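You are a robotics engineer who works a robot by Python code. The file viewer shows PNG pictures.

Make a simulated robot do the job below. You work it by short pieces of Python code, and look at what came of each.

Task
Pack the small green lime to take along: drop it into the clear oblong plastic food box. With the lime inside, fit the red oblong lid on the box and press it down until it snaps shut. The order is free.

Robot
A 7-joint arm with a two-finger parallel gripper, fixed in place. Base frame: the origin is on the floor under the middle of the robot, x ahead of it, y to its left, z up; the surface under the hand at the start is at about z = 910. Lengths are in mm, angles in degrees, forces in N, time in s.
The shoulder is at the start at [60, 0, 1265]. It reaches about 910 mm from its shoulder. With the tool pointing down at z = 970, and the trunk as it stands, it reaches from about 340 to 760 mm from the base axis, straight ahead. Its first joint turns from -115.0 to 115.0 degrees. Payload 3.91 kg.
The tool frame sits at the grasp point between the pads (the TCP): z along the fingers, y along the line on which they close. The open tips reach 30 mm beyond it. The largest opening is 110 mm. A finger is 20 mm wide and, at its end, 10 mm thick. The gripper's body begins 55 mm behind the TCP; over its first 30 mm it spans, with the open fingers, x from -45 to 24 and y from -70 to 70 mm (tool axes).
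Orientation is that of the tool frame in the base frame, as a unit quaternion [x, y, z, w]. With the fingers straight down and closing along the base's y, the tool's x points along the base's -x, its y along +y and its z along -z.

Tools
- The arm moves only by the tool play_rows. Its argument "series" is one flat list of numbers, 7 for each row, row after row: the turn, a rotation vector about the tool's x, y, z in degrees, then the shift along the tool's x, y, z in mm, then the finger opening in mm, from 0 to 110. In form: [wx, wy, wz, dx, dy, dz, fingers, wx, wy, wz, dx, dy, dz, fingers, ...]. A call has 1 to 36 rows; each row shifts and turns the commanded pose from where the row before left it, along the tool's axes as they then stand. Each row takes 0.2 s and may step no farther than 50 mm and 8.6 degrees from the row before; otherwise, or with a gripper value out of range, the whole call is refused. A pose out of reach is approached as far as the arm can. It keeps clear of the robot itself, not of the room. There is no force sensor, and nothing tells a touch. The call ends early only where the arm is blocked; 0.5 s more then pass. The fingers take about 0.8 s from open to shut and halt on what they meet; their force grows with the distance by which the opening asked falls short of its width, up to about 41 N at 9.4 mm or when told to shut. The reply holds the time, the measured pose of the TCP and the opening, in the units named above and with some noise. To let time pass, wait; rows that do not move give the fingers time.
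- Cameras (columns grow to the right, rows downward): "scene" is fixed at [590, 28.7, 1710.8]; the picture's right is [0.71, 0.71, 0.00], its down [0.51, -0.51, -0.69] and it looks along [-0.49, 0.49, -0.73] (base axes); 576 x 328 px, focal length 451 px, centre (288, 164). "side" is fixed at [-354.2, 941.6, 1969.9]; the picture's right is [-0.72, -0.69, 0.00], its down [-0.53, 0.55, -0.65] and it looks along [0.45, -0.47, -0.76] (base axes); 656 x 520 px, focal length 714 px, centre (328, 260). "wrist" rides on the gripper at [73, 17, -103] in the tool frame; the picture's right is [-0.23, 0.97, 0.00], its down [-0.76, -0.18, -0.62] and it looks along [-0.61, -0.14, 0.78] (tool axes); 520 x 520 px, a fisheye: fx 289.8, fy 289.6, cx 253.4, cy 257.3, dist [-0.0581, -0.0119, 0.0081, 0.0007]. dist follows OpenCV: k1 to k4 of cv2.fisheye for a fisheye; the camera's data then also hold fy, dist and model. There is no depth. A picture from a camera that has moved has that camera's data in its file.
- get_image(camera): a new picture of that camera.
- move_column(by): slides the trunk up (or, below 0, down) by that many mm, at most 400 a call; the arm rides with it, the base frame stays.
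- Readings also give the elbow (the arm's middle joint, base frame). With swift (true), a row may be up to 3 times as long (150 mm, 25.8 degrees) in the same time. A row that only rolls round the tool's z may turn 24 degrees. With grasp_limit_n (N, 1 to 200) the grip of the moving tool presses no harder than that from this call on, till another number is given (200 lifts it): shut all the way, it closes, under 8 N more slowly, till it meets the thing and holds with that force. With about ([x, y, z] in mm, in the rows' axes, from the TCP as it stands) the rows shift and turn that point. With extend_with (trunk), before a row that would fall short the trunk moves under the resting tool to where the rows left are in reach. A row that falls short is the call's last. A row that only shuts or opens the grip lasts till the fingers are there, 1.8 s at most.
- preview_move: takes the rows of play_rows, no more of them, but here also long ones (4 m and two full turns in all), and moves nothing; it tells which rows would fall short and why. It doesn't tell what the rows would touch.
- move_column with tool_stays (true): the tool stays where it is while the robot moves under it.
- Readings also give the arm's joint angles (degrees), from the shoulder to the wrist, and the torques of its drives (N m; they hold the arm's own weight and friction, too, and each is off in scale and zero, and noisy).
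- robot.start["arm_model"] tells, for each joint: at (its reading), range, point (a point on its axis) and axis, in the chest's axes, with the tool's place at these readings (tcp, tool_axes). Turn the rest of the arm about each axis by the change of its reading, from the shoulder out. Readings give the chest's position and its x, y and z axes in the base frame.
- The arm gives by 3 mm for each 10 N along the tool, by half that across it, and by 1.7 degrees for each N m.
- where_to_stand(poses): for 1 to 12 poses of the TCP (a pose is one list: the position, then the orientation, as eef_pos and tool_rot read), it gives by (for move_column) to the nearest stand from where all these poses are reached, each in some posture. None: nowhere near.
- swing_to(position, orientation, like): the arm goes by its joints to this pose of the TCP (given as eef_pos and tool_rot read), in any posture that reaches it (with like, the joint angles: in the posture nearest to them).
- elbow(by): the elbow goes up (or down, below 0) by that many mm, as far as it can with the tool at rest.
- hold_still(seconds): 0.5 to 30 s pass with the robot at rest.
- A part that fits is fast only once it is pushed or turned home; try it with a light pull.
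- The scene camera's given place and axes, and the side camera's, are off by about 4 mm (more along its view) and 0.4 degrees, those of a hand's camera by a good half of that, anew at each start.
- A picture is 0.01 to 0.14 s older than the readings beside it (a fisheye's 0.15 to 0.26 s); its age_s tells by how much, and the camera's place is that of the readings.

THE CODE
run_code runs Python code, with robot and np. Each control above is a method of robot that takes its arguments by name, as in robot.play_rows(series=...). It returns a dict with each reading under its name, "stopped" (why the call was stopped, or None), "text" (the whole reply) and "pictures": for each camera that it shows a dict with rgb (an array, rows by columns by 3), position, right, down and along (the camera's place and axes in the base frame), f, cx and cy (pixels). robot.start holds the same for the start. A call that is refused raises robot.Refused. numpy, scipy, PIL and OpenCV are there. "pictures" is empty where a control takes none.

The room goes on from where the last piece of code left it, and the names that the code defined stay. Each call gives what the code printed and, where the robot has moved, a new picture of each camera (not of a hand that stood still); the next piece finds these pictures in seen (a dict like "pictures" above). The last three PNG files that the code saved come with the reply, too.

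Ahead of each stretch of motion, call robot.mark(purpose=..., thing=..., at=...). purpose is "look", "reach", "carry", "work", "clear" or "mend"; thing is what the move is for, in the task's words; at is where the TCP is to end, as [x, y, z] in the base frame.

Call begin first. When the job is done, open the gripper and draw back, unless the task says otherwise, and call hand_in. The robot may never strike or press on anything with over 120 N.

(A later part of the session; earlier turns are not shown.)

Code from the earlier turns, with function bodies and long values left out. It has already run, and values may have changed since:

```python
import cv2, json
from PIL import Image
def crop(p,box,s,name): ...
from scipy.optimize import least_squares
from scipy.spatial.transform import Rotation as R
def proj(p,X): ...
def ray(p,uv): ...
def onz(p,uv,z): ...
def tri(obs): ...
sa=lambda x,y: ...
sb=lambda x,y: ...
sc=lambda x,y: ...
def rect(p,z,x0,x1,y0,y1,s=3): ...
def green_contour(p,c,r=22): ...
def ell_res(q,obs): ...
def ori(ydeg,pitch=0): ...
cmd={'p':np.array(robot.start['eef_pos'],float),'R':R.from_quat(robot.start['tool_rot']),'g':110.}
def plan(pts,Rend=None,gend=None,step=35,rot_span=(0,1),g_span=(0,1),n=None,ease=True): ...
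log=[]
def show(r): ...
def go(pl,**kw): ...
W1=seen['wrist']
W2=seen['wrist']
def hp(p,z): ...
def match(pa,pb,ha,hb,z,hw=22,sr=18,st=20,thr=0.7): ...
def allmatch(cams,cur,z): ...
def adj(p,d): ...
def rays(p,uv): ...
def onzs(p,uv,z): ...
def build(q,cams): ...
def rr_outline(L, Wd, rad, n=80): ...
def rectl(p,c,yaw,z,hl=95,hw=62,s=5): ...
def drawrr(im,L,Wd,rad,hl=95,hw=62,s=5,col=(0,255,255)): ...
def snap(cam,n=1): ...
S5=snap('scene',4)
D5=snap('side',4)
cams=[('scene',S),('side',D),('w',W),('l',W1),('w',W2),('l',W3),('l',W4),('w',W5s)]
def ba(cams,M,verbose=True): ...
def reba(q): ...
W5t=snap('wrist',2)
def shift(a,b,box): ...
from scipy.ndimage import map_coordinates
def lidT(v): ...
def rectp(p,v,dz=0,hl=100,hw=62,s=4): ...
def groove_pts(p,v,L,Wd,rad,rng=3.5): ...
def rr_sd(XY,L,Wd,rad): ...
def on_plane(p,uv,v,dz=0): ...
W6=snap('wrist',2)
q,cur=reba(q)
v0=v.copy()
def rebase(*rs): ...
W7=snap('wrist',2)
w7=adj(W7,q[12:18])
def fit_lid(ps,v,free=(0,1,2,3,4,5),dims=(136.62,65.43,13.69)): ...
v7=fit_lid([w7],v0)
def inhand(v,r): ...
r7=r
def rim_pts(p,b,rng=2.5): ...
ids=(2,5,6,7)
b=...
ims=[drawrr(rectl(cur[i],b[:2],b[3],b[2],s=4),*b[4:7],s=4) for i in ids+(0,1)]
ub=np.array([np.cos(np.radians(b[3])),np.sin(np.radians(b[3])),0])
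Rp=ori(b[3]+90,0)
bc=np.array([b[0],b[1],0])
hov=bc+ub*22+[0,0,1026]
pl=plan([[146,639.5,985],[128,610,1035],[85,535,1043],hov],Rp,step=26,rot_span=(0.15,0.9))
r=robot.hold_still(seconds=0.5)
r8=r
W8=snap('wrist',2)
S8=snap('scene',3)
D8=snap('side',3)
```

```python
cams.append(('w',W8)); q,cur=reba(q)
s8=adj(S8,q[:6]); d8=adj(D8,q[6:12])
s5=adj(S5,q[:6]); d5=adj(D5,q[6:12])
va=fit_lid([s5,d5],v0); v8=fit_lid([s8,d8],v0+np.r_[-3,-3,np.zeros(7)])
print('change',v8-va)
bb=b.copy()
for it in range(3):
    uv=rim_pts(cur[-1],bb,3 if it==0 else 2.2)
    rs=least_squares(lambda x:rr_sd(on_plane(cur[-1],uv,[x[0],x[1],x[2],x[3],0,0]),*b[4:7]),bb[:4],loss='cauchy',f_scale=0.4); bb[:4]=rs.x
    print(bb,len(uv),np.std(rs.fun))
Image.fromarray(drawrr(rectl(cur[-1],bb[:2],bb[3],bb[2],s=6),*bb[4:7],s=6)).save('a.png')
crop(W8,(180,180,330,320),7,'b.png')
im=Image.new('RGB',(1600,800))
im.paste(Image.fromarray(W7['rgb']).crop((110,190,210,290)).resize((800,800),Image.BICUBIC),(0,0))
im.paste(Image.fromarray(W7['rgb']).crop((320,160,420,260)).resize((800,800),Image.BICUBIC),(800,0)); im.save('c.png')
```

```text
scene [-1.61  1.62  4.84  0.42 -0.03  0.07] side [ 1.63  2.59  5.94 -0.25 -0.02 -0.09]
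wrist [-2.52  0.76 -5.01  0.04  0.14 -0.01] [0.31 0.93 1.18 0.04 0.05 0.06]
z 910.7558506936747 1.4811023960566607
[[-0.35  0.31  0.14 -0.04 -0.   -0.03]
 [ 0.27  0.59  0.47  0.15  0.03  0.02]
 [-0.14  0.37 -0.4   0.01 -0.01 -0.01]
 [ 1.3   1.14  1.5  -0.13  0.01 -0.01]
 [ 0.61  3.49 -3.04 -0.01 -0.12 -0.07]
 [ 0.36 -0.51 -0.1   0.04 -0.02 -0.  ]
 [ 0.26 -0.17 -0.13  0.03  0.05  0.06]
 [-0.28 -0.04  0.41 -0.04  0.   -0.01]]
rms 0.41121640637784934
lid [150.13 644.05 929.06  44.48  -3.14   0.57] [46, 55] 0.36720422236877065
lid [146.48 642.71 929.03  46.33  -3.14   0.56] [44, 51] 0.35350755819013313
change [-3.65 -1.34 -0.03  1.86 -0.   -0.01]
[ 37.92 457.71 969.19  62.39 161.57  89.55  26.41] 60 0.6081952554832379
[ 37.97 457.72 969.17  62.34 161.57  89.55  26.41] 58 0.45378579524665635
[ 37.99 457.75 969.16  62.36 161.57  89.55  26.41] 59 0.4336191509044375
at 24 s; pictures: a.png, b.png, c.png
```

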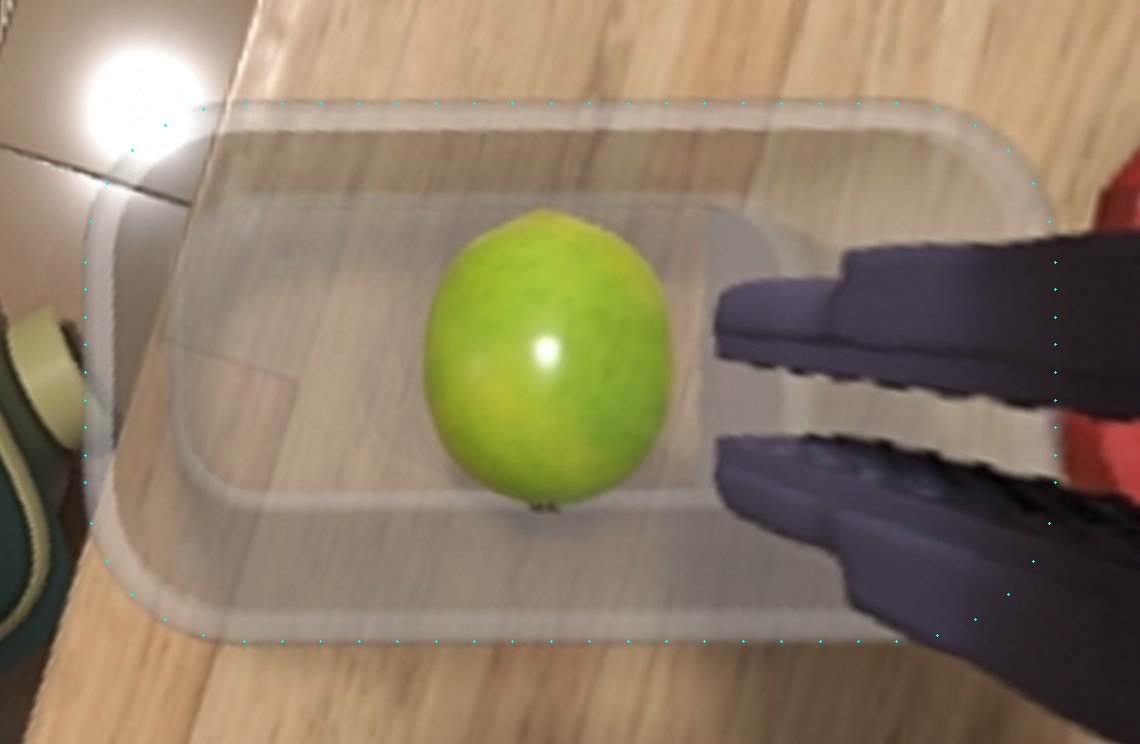

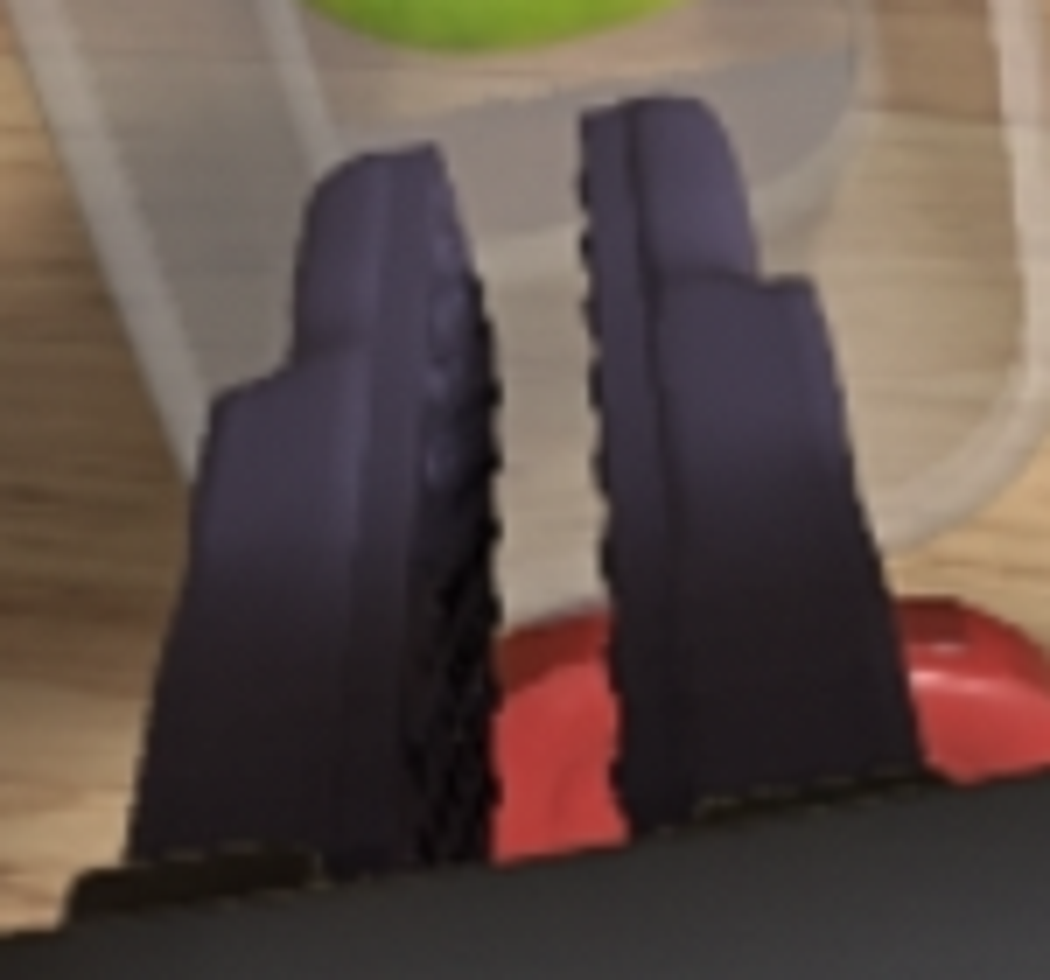

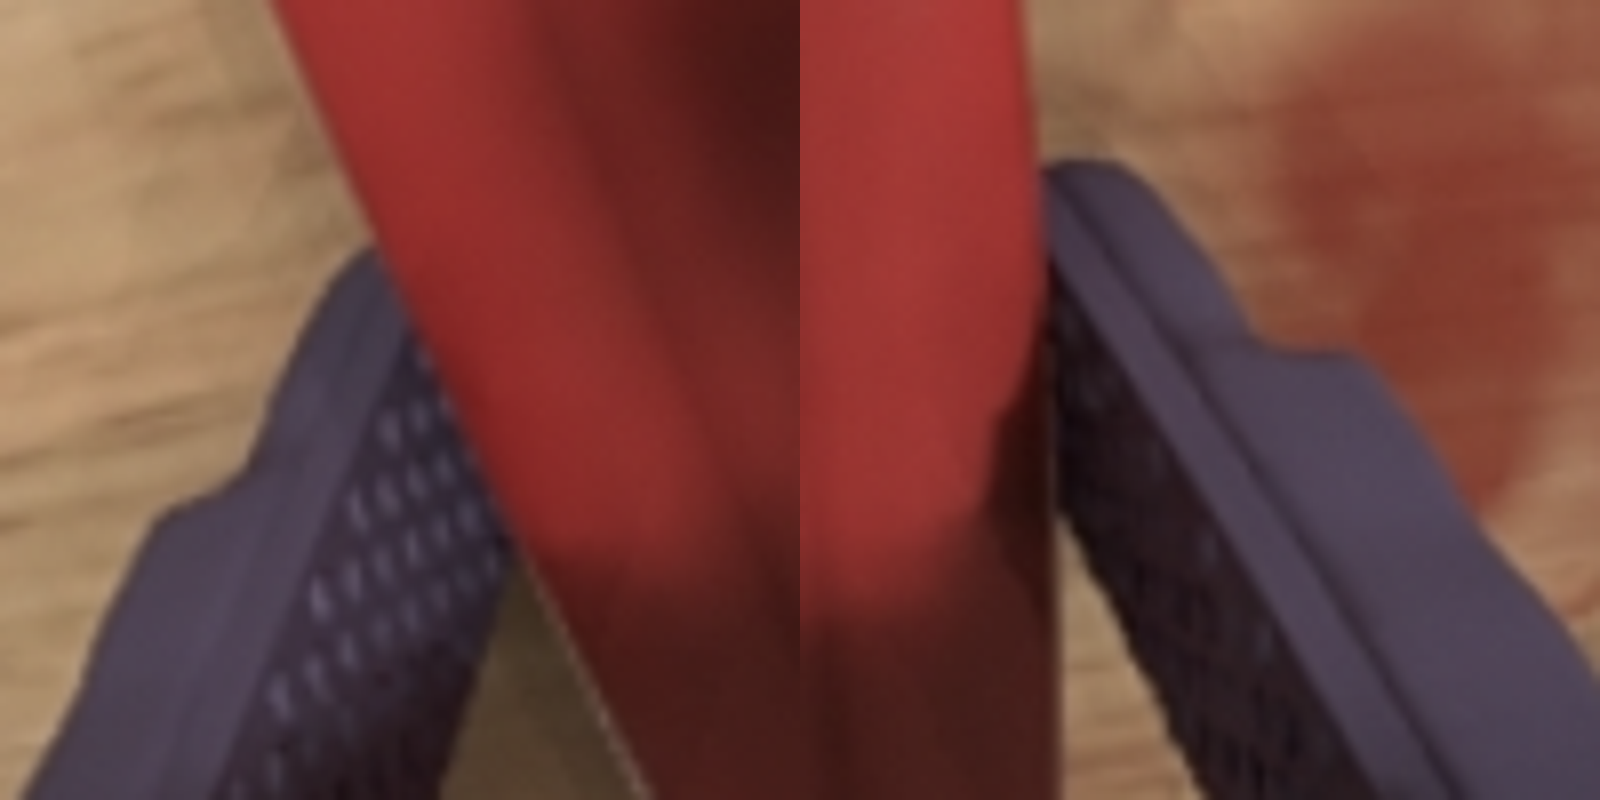

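```python
W8b=snap('wrist',1)
sets=[(W6,109.6,(157,223),(357,181)),(W5t,99.8,(163,221),(348,182)),(W1,80.1,(177,217),(333,184)),(W2,45.1,(207,209),(299,189)),(W8,13.8,(242,201),(263,197))]
rowsim=[]
for w,g,l,r_ in sets:
    a=Image.fromarray(w['rgb']).crop((l[0]-15,l[1]-10,l[0]+15,l[1]+20)).resize((300,300),Image.BICUBIC)
    b_=Image.fromarray(w['rgb']).crop((r_[0]-15,r_[1]-10,r_[0]+15,r_[1]+20)).resize((300,300),Image.BICUBIC)
    rowsim.append(np.vstack([np.array(a),np.array(b_)]))
Image.fromarray(np.hstack(rowsim)).save('a.png')
crop(S8,(240,135,285,175),20,'b.png')
Rt=R.from_quat(r8['tool_rot']); pt=np.array(r8['eef_pos'])
for z in (22,26,30): print(z,((proj(s8,pt+Rt.apply([[10,-16.9,z],[-10,-16.9,z],[10,-6.9,z]]))+.5-[240,135])*20).round().tolist())
```

```text
wrist [array([  -1.6,  419.3, 1128.7])] None
22 [[340.0, 560.0], [518.0, 520.0], [317.0, 497.0]]
26 [[342.0, 585.0], [519.0, 545.0], [319.0, 523.0]]
30 [[344.0, 611.0], [521.0, 571.0], [320.0, 548.0]]
at 24 s; pictures: a.png, b.png
```

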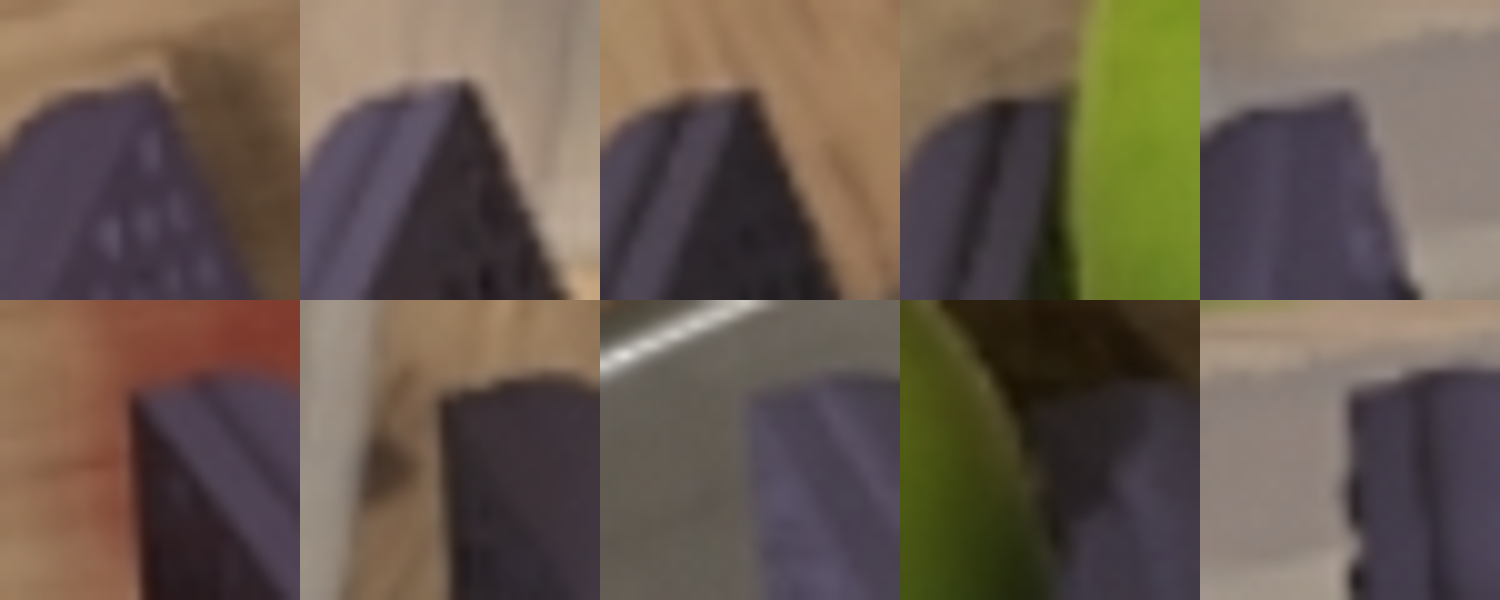

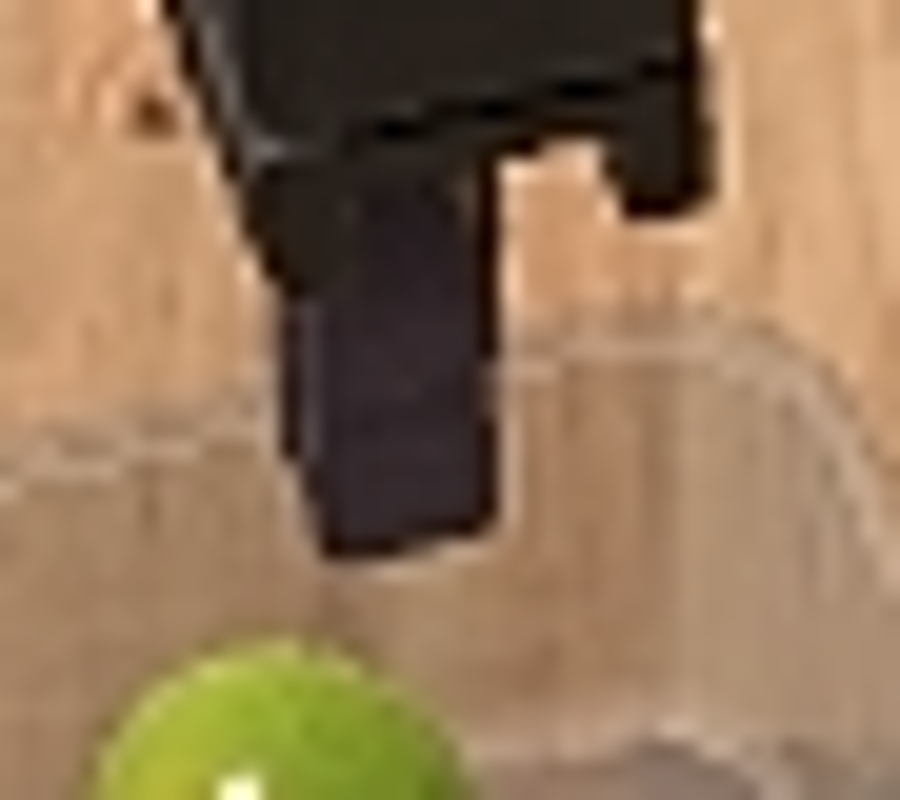

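```python
picks=[((157,78),(131,392)),((467,80),(440,397)),((755,90),(748,397)),None,((1353,90),(1350,395))]
def toolcam(w,r):
    w=adj(w,q[12:18]); Rt=R.from_quat(r['tool_rot']).inv(); p=dict(w)
    p['position']=Rt.apply(w['position']-r['eef_pos'])
    for k in ('right','down','along'): p[k]=Rt.apply(w[k])
    return p
tc=toolcam(W8,r8); print(tc['position'],tc['right'],tc['down'],tc['along'])
ob=[]
for k,((w,g,l,r_),pk) in enumerate(zip(sets,picks)):
    if pk is None: continue
    ul=(l[0]-15+(pk[0][0]-300*k)/10-.5,l[1]-10+pk[0][1]/10-.5); ur=(r_[0]-15+(pk[1][0]-300*k)/10-.5,r_[1]-10+(pk[1][1]-300)/10-.5)
    print(g,onz(tc,ul,30),onz(tc,ur,30))
    if k<3: ob+=[(-1,g,ul),(1,g,ur)]
rs=least_squares(lambda x:np.concatenate([proj(tc,[x[0],x[3]+s*(g/2+x[1]),x[2]])[0]-u for s,g,u in ob]),[10,0,30,0]); print(rs.x,rs.fun)
print('W7 right corner',onz(tc,(320+(1043-800)/8-.5,160+172/8-.5),30))
```

```text
[  76.62   16.02 -107.61] [-0.23  0.97 -0.  ] [-0.76 -0.18 -0.62] [-0.61 -0.14  0.78]
109.6 [  9.54 -56.35  30.  ] [ 9.49 56.15 30.  ]
99.8 [  9.52 -51.69  30.  ] [ 9.32 51.44 30.  ]
80.1 [  9.34 -43.52  30.  ] [ 9.45 43.4  30.  ]
13.8 [ 9.86 -5.66 30.  ] [ 9.39  5.48 30.  ]
[-1.47 10.37 52.35 -2.72] [ 0.35  0.07 -0.31  0.12 -0.33  0.21  0.52 -0.29  0.02 -0.17 -0.23  0.05]
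W7 right corner [ 9.13 53.37 30.  ]
at 24 s; pictures: none, as the robot has not moved
```

```python
v1=v0[:6]+(v8-va); print(v1)
c,Rm=lidT(v1)
rebase(r8,log[-1])
Rg=ori(v1[3]+90,-3.4); zg=Rg.as_matrix()[:,2]
gp=c-zg*12.3
robot.mark(purpose='mend',thing='red oblong lid',at=gp.round(1).tolist())
cmd['g']=60
pl=plan([[95,560,1030],gp-zg*62+[-8,-13,0],gp-zg*32,gp],Rg,110,step=22,rot_span=(0,0.65),g_span=(0,0.15))
print(pl['N'],pl['path'].round())
r=go(pl)
r=robot.hold_still(seconds=0.5); show(r); r9=r
W9=snap('wrist',2); w9=adj(W9,q[12:18]); v9=fit_lid([w9],v1); inhand(v9,r9)
crop(snap('scene',3),(300,135,400,205),12,'a.png')
```

```text
[146.26 643.09 928.4   46.85  -3.51   0.3 ]
12 [[  54.  487. 1027.]
 [  62.  502. 1028.]
 [  72.  520. 1029.]
 [  83.  539. 1030.]
 [  95.  561. 1030.]
 [ 109.  583. 1026.]
 [ 122.  606. 1017.]
 [ 133.  624. 1005.]
 [ 141.  636.  989.]
 [ 145.  641.  969.]
 [ 146.  642.  953.]
 [ 146.  643.  941.]]
stopped None pos [148.6, 642.9, 941.3] err [2.8 0.3 0.6] roterr(base) [-0.09 -0.01 -0.29] grip 109.5
 joints [-83.4, 74.8, -1.4, 58.0, -0.9, 44.5, 37.1] torq [-0.22, -26.5, -0.04, -5.21, 0.09, -0.3, -0.06] chest [-0.8, -0.1, 1264.1] t 26.6
stopped None pos [148.6, 642.9, 941.3] err [2.8 0.3 0.6] roterr(base) [-0.09 -0.01 -0.29] grip 109.5
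 joints [-83.4, 74.7, -1.4, 58.1, -0.9, 44.5, 37.1] torq [0.17, -26.27, -0.03, -5.36, 0.1, -0.18, -0.08] chest [-0.8, -0.0, 1264.1] t 27.1
wrist [array([  82.1,  596.4, 1039.5]), array([  82.1,  596.4, 1039.5])] None
lid [146.94 642.68 929.05  46.54  -3.2    0.49] [41] 0.09838267615685474
in hand [ 2.02  1.07 12.15] [-0.55  0.14  0.03]
scene [array([ 590. ,   28.7, 1710.8]), array([ 590. ,   28.7, 1710.8]), array([ 590. ,   28.7, 1710.8])] None
at 27 s; pictures: scene, wrist, side, a.png
```

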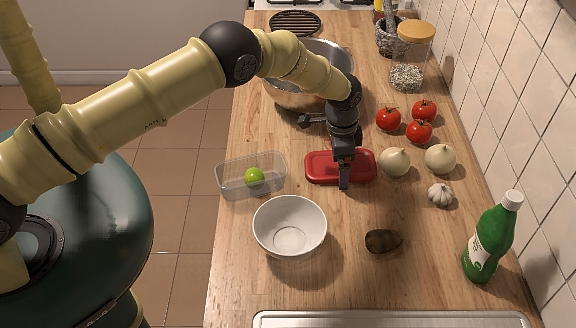

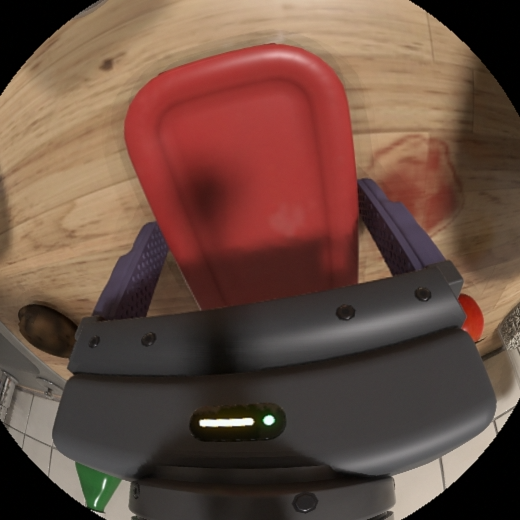

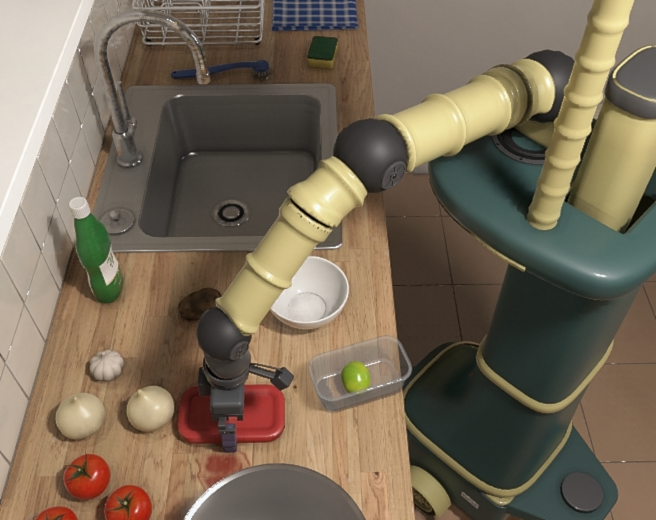

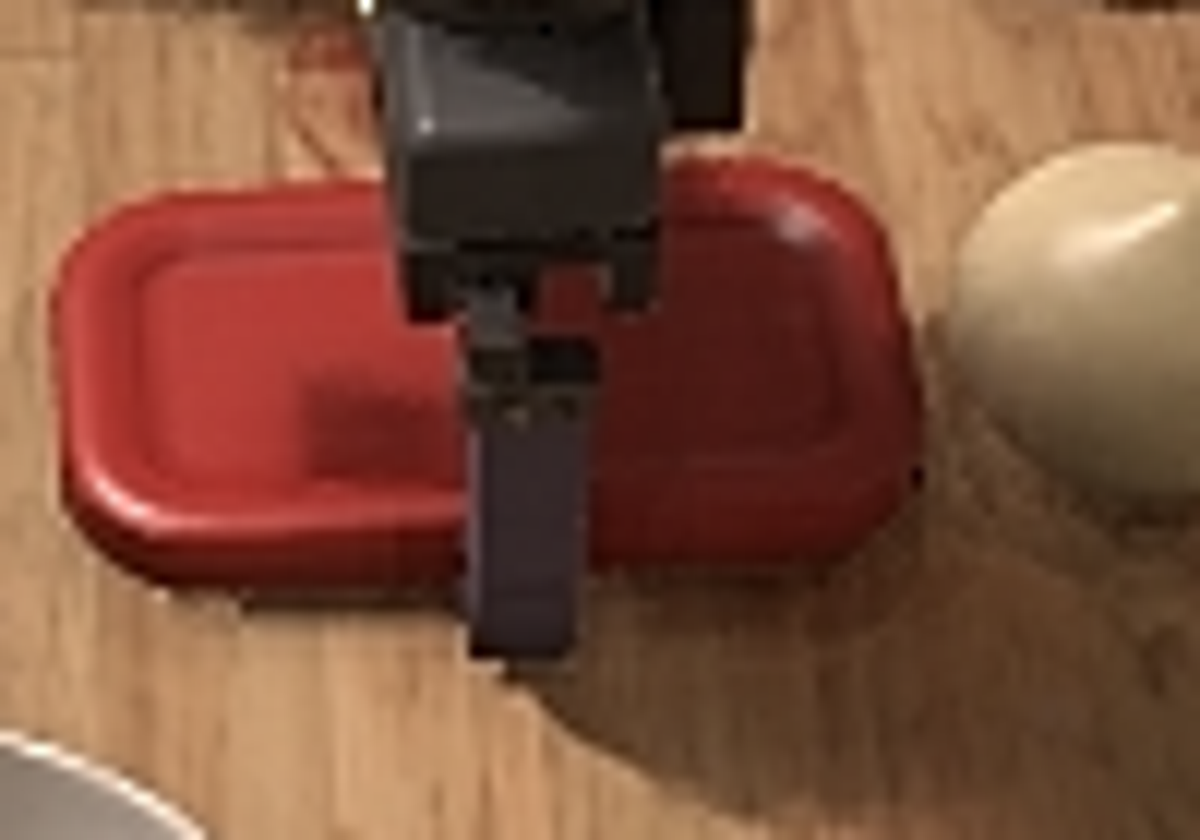

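```python
r=robot.play_rows(series=[0,0,0,0,0,0,0],grasp_limit_n=200); cmd['g']=0; show(r)
r=robot.hold_still(seconds=0.5); show(r); r10=r
W10=snap('wrist',2); w10=adj(W10,q[12:18]); v10=fit_lid([w10],v9); inhand(v10,r10)
```

```text
stopped None pos [148.4, 643.2, 941.2] err [2.6 0.6 0.5] roterr(base) [-0.09 -0.01 -0.29] grip 96.6
 joints [-83.4, 74.8, -1.4, 58.0, -0.9, 44.5, 37.1] torq [0.22, -25.4, -0.36, -4.81, 0.06, -0.36, -0.07] chest [-0.8, -0.0, 1264.1] t 28.1
stopped None pos [148.5, 643.1, 941.2] err [2.7 0.5 0.5] roterr(base) [-0.09 -0.01 -0.29] grip 96.6
 joints [-83.4, 74.8, -1.4, 58.0, -0.9, 44.5, 37.1] torq [0.1, -25.6, 0.05, -4.88, 0.11, -0.31, -0.05] chest [-0.8, -0.0, 1264.1] t 28.6
wrist [array([  81.9,  596.6, 1039.4]), array([  81.9,  596.6, 1039.4])] None
lid [148.28 641.42 928.59  46.58  -3.05  -0.39] [47] 0.10495813654880984
in hand [ 2.11 -0.98 12.51] [ 0.33  0.29 -0.01]
at 29 s; pictures: scene, wrist, side
```

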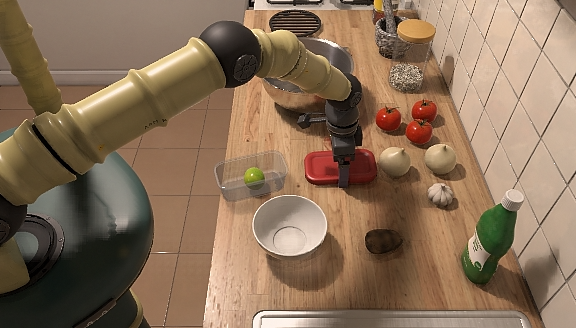

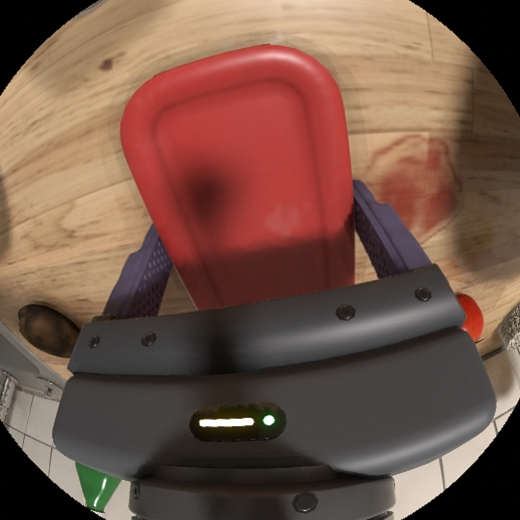

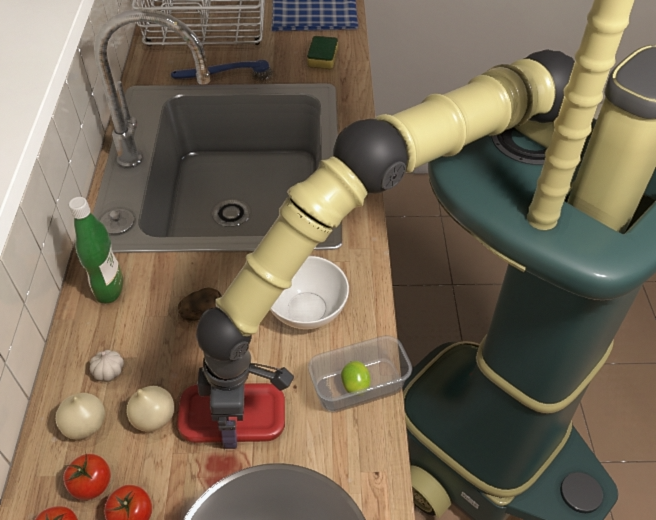

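```python
def pair(ws,box,s):
    return np.hstack([np.array(Image.fromarray(w['rgb']).crop(box).resize(((box[2]-box[0])*s,(box[3]-box[1])*s),Image.BICUBIC)) for w in ws])
g=lambda a:(255*(a/255.)**0.6).astype('u1')
Image.fromarray(g(np.vstack([pair([W9,W5t,W10],(335,170,455,285),5),pair([W9,W5t,W10],(75,210,195,330),5)]))).save('a.png')
```

```text
at 29 s; pictures: a.png
```

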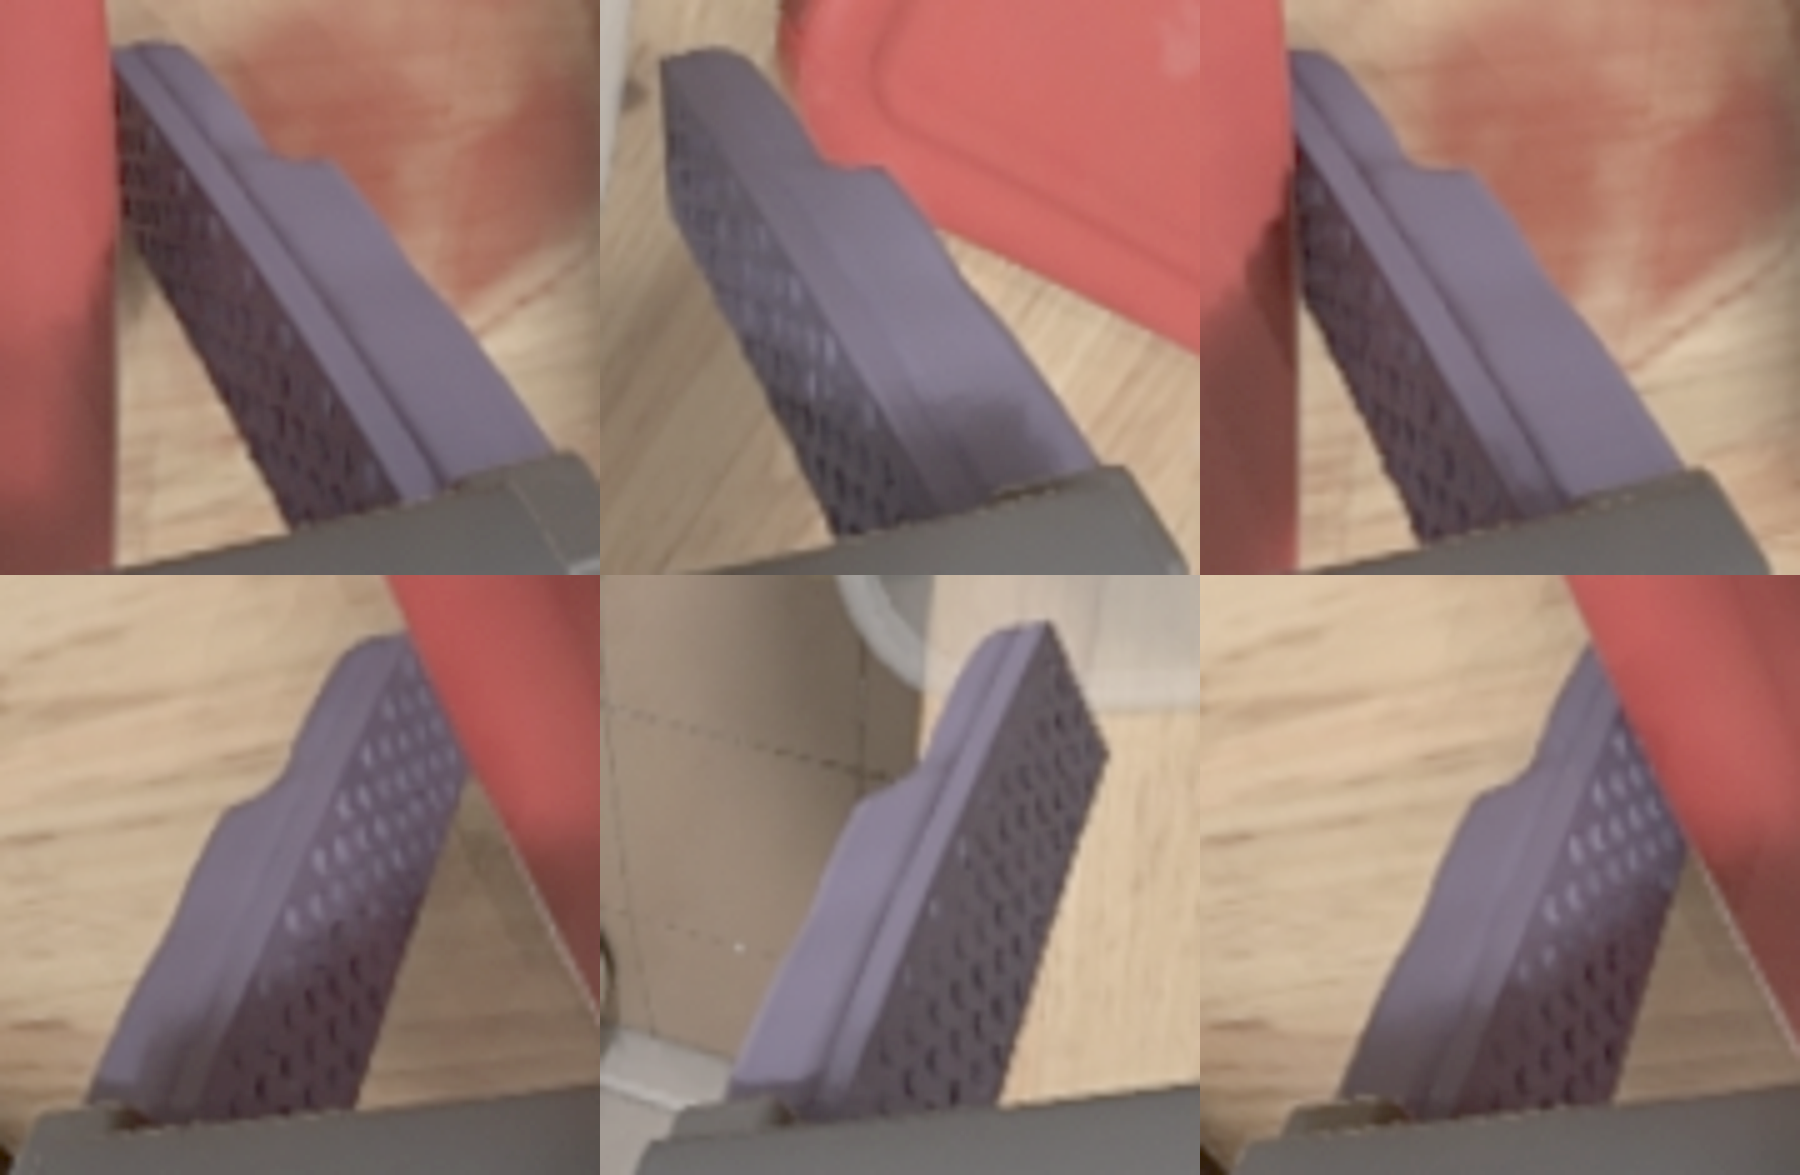

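```python
rebase(r10,r9)
robot.mark(purpose='carry',thing='red oblong lid',at=[round(b[0],1),round(b[1],1),984])
pl=plan([cmd['p']-zg*25],step=7)
r=go(pl)
r=robot.hold_still(seconds=0.5); show(r); r11=r
W11=snap('wrist',2); w11=adj(W11,q[12:18]); 
v11=fit_lid([w11],v10+np.r_[np.array(r11['eef_pos'])-r10['eef_pos'],0,0,0]); inhand(v11,r11)
crop(snap('scene',3),(290,130,400,205),12,'a.png'); crop(snap('side',3),(165,365,300,460),9,'b.png')
```

```text
stopped None pos [146.6, 642.3, 966.6] err [-0.9  0.4  0.4] roterr(base) [-0. -0.  0.] grip 96.6
 joints [-83.6, 71.8, -1.4, 59.9, -0.9, 45.6, 37.2] torq [0.46, -25.7, 0.07, -5.89, 0.12, -0.15, -0.06] chest [-0.7, -0.0, 1264.1] t 29.8
stopped None pos [146.6, 642.4, 966.3] err [-0.9  0.5  0.1] roterr(base) [-0. -0.  0.] grip 96.6
 joints [-83.6, 71.9, -1.4, 59.9, -0.9, 45.6, 37.2] torq [0.23, -25.95, -0.28, -5.59, 0.13, -0.23, -0.06] chest [-0.8, 0.1, 1264.1] t 30.3
wrist [array([  80.6,  596.5, 1062.7]), array([  80.6,  596.5, 1062.7])] None
lid [146.92 641.28 951.79  46.63  -3.06  -0.7 ] [42] 0.09076103258624386
in hand [ 1.43 -0.99 14.45] [ 0.64  0.28 -0.07]
scene [array([ 590. ,   28.7, 1710.8]), array([ 590. ,   28.7, 1710.8]), array([ 590. ,   28.7, 1710.8])] None
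side [array([-354.2,  941.6, 1969.9]), array([-354.2,  941.6, 1969.9]), array([-354.2,  941.6, 1969.9])] None
at 30 s; pictures: scene, wrist, side, a.png, b.png
```

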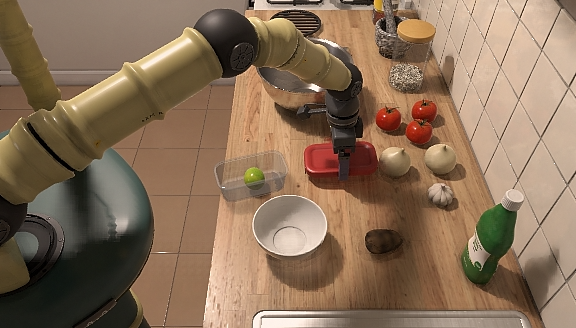

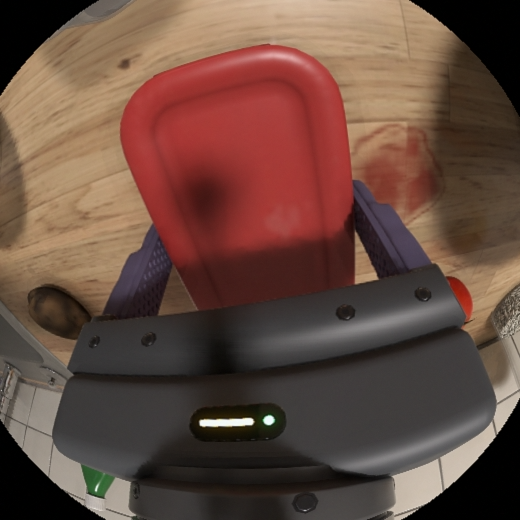

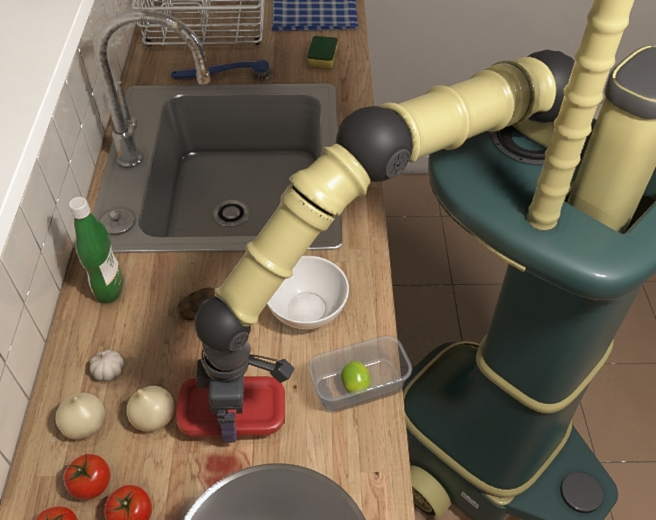

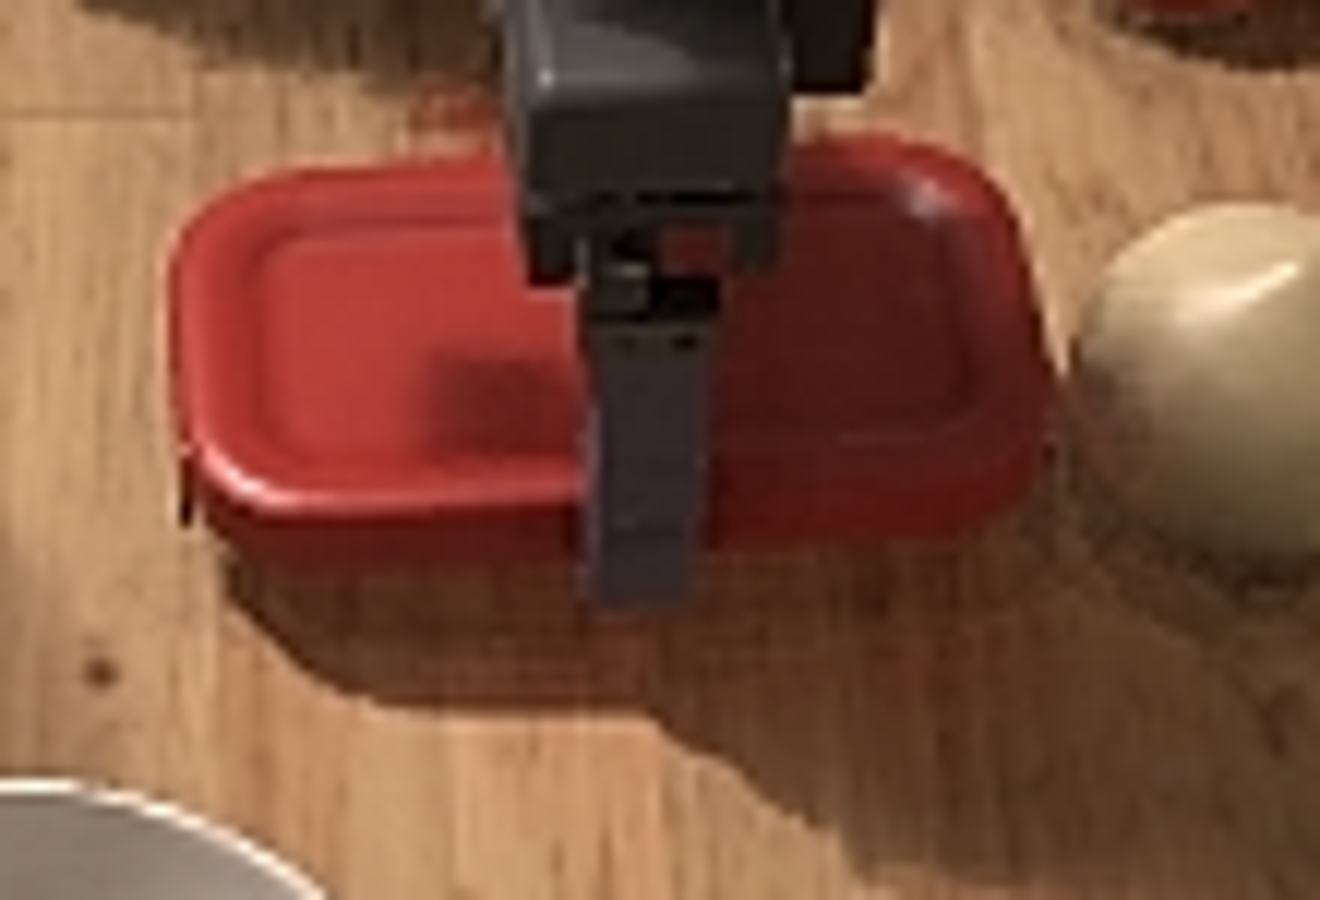

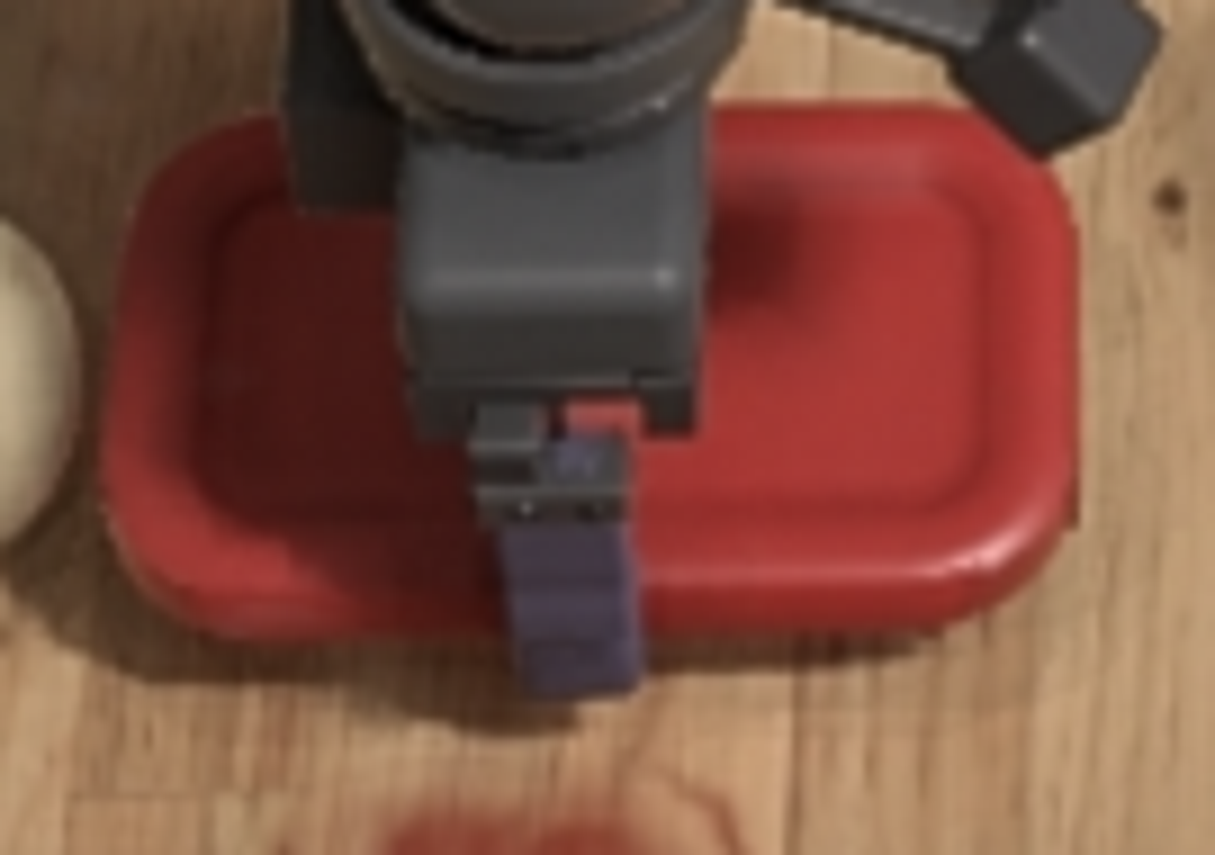

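```python
def redmask(w,s=4):
    im=cv2.resize(w['rgb'],None,fx=s,fy=s,interpolation=cv2.INTER_CUBIC).astype(float)
    m=((im[...,0]>1.7*im[...,1])&(im[...,0]>40)).astype('u1')
    n,l,st,_=cv2.connectedComponentsWithStats(m); return l==1+st[1:,4].argmax()
def ext(w):
    m=redmask(w); out=[]
    for y in (100,130,160,200): 
        xs=np.where(m[y*4])[0]; out+=[xs.min()/4,xs.max()/4]
    for x in (160,200,240,290): out.append(np.where(m[:,x*4])[0].min()/4)
    return np.array(out)
for w in (W7,W9,W10,W11): print(ext(w))
```

```text
[135.   339.   125.25 343.75 131.5  347.75 148.   351.5   77.    63.25  52.75  51.25]
[132.5  347.25 124.25 352.   131.   355.   147.5  360.25  73.25  59.5   49.25  45.75]
[129.5  342.25 120.   347.25 126.25 350.5  143.   354.25  73.    59.25  49.    47.5 ]
[129.5  342.5  120.   347.   126.25 350.5  143.25 354.5   73.    59.5   49.    47.5 ]
at 30 s; pictures: none, as the robot has not moved
```

```python
rebase(r11,log[-1])
yawb=62.5
Rp=ori(yawb+90,0)
hov=bc+ub*20+[0,0,1024]
pl=plan([[143,636,1000],[122,600,1033],[85,535,1038],hov],Rp,step=20,rot_span=(0.1,0.9))
print(pl['N'],pl['path'].round())
r=go(pl)
r=robot.hold_still(seconds=0.5); show(r); r12=r
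W12=snap('wrist',2); S12=snap('scene',3); D12=snap('side',3); print(ext(W12))
crop(S12,(200,110,400,215),7,'a.png'); crop(D12,(160,300,430,460),5,'b.png')
```

```text
12 [[ 146.  641.  979.]
 [ 144.  638.  994.]
 [ 140.  631. 1010.]
 [ 131.  615. 1026.]
 [ 120.  596. 1034.]
 [ 108.  575. 1036.]
 [  96.  553. 1038.]
 [  83.  532. 1038.]
 [  72.  514. 1036.]
 [  62.  498. 1032.]
 [  53.  485. 1028.]
 [  47.  475. 1024.]]
stopped None pos [46.4, 476.6, 1024.7] err [-0.7  1.2  0.7] roterr(base) [ 0.06 -0.1  -0.08] grip 96.6
 joints [-90.1, 47.8, 2.2, 107.8, -4.4, 24.4, 33.2] torq [0.47, -19.99, 0.89, -3.92, 0.21, -0.07, -0.14] chest [-0.8, -0.0, 1264.1] t 33.1
stopped None pos [46.4, 476.7, 1024.3] err [-0.7  1.3  0.3] roterr(base) [ 0.06 -0.1  -0.08] grip 96.6
 joints [-90.1, 47.8, 2.2, 107.8, -4.4, 24.4, 33.2] torq [0.3, -20.18, 0.52, -3.73, 0.16, -0.09, -0.07] chest [-0.8, -0.0, 1264.1] t 33.6
wrist [array([  -3.6,  418.3, 1124.4]), array([  -3.6,  418.3, 1124.4])] None
scene [array([ 590. ,   28.7, 1710.8]), array([ 590. ,   28.7, 1710.8]), array([ 590. ,   28.7, 1710.8])] None
side [array([-354.2,  941.6, 1969.9]), array([-354.2,  941.6, 1969.9]), array([-354.2,  941.6, 1969.9])] None
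[129.75 342.   120.25 347.   126.75 350.25 144.   354.25  73.25  59.25  48.75  48.25]
at 34 s; pictures: scene, wrist, side, a.png, b.png
```

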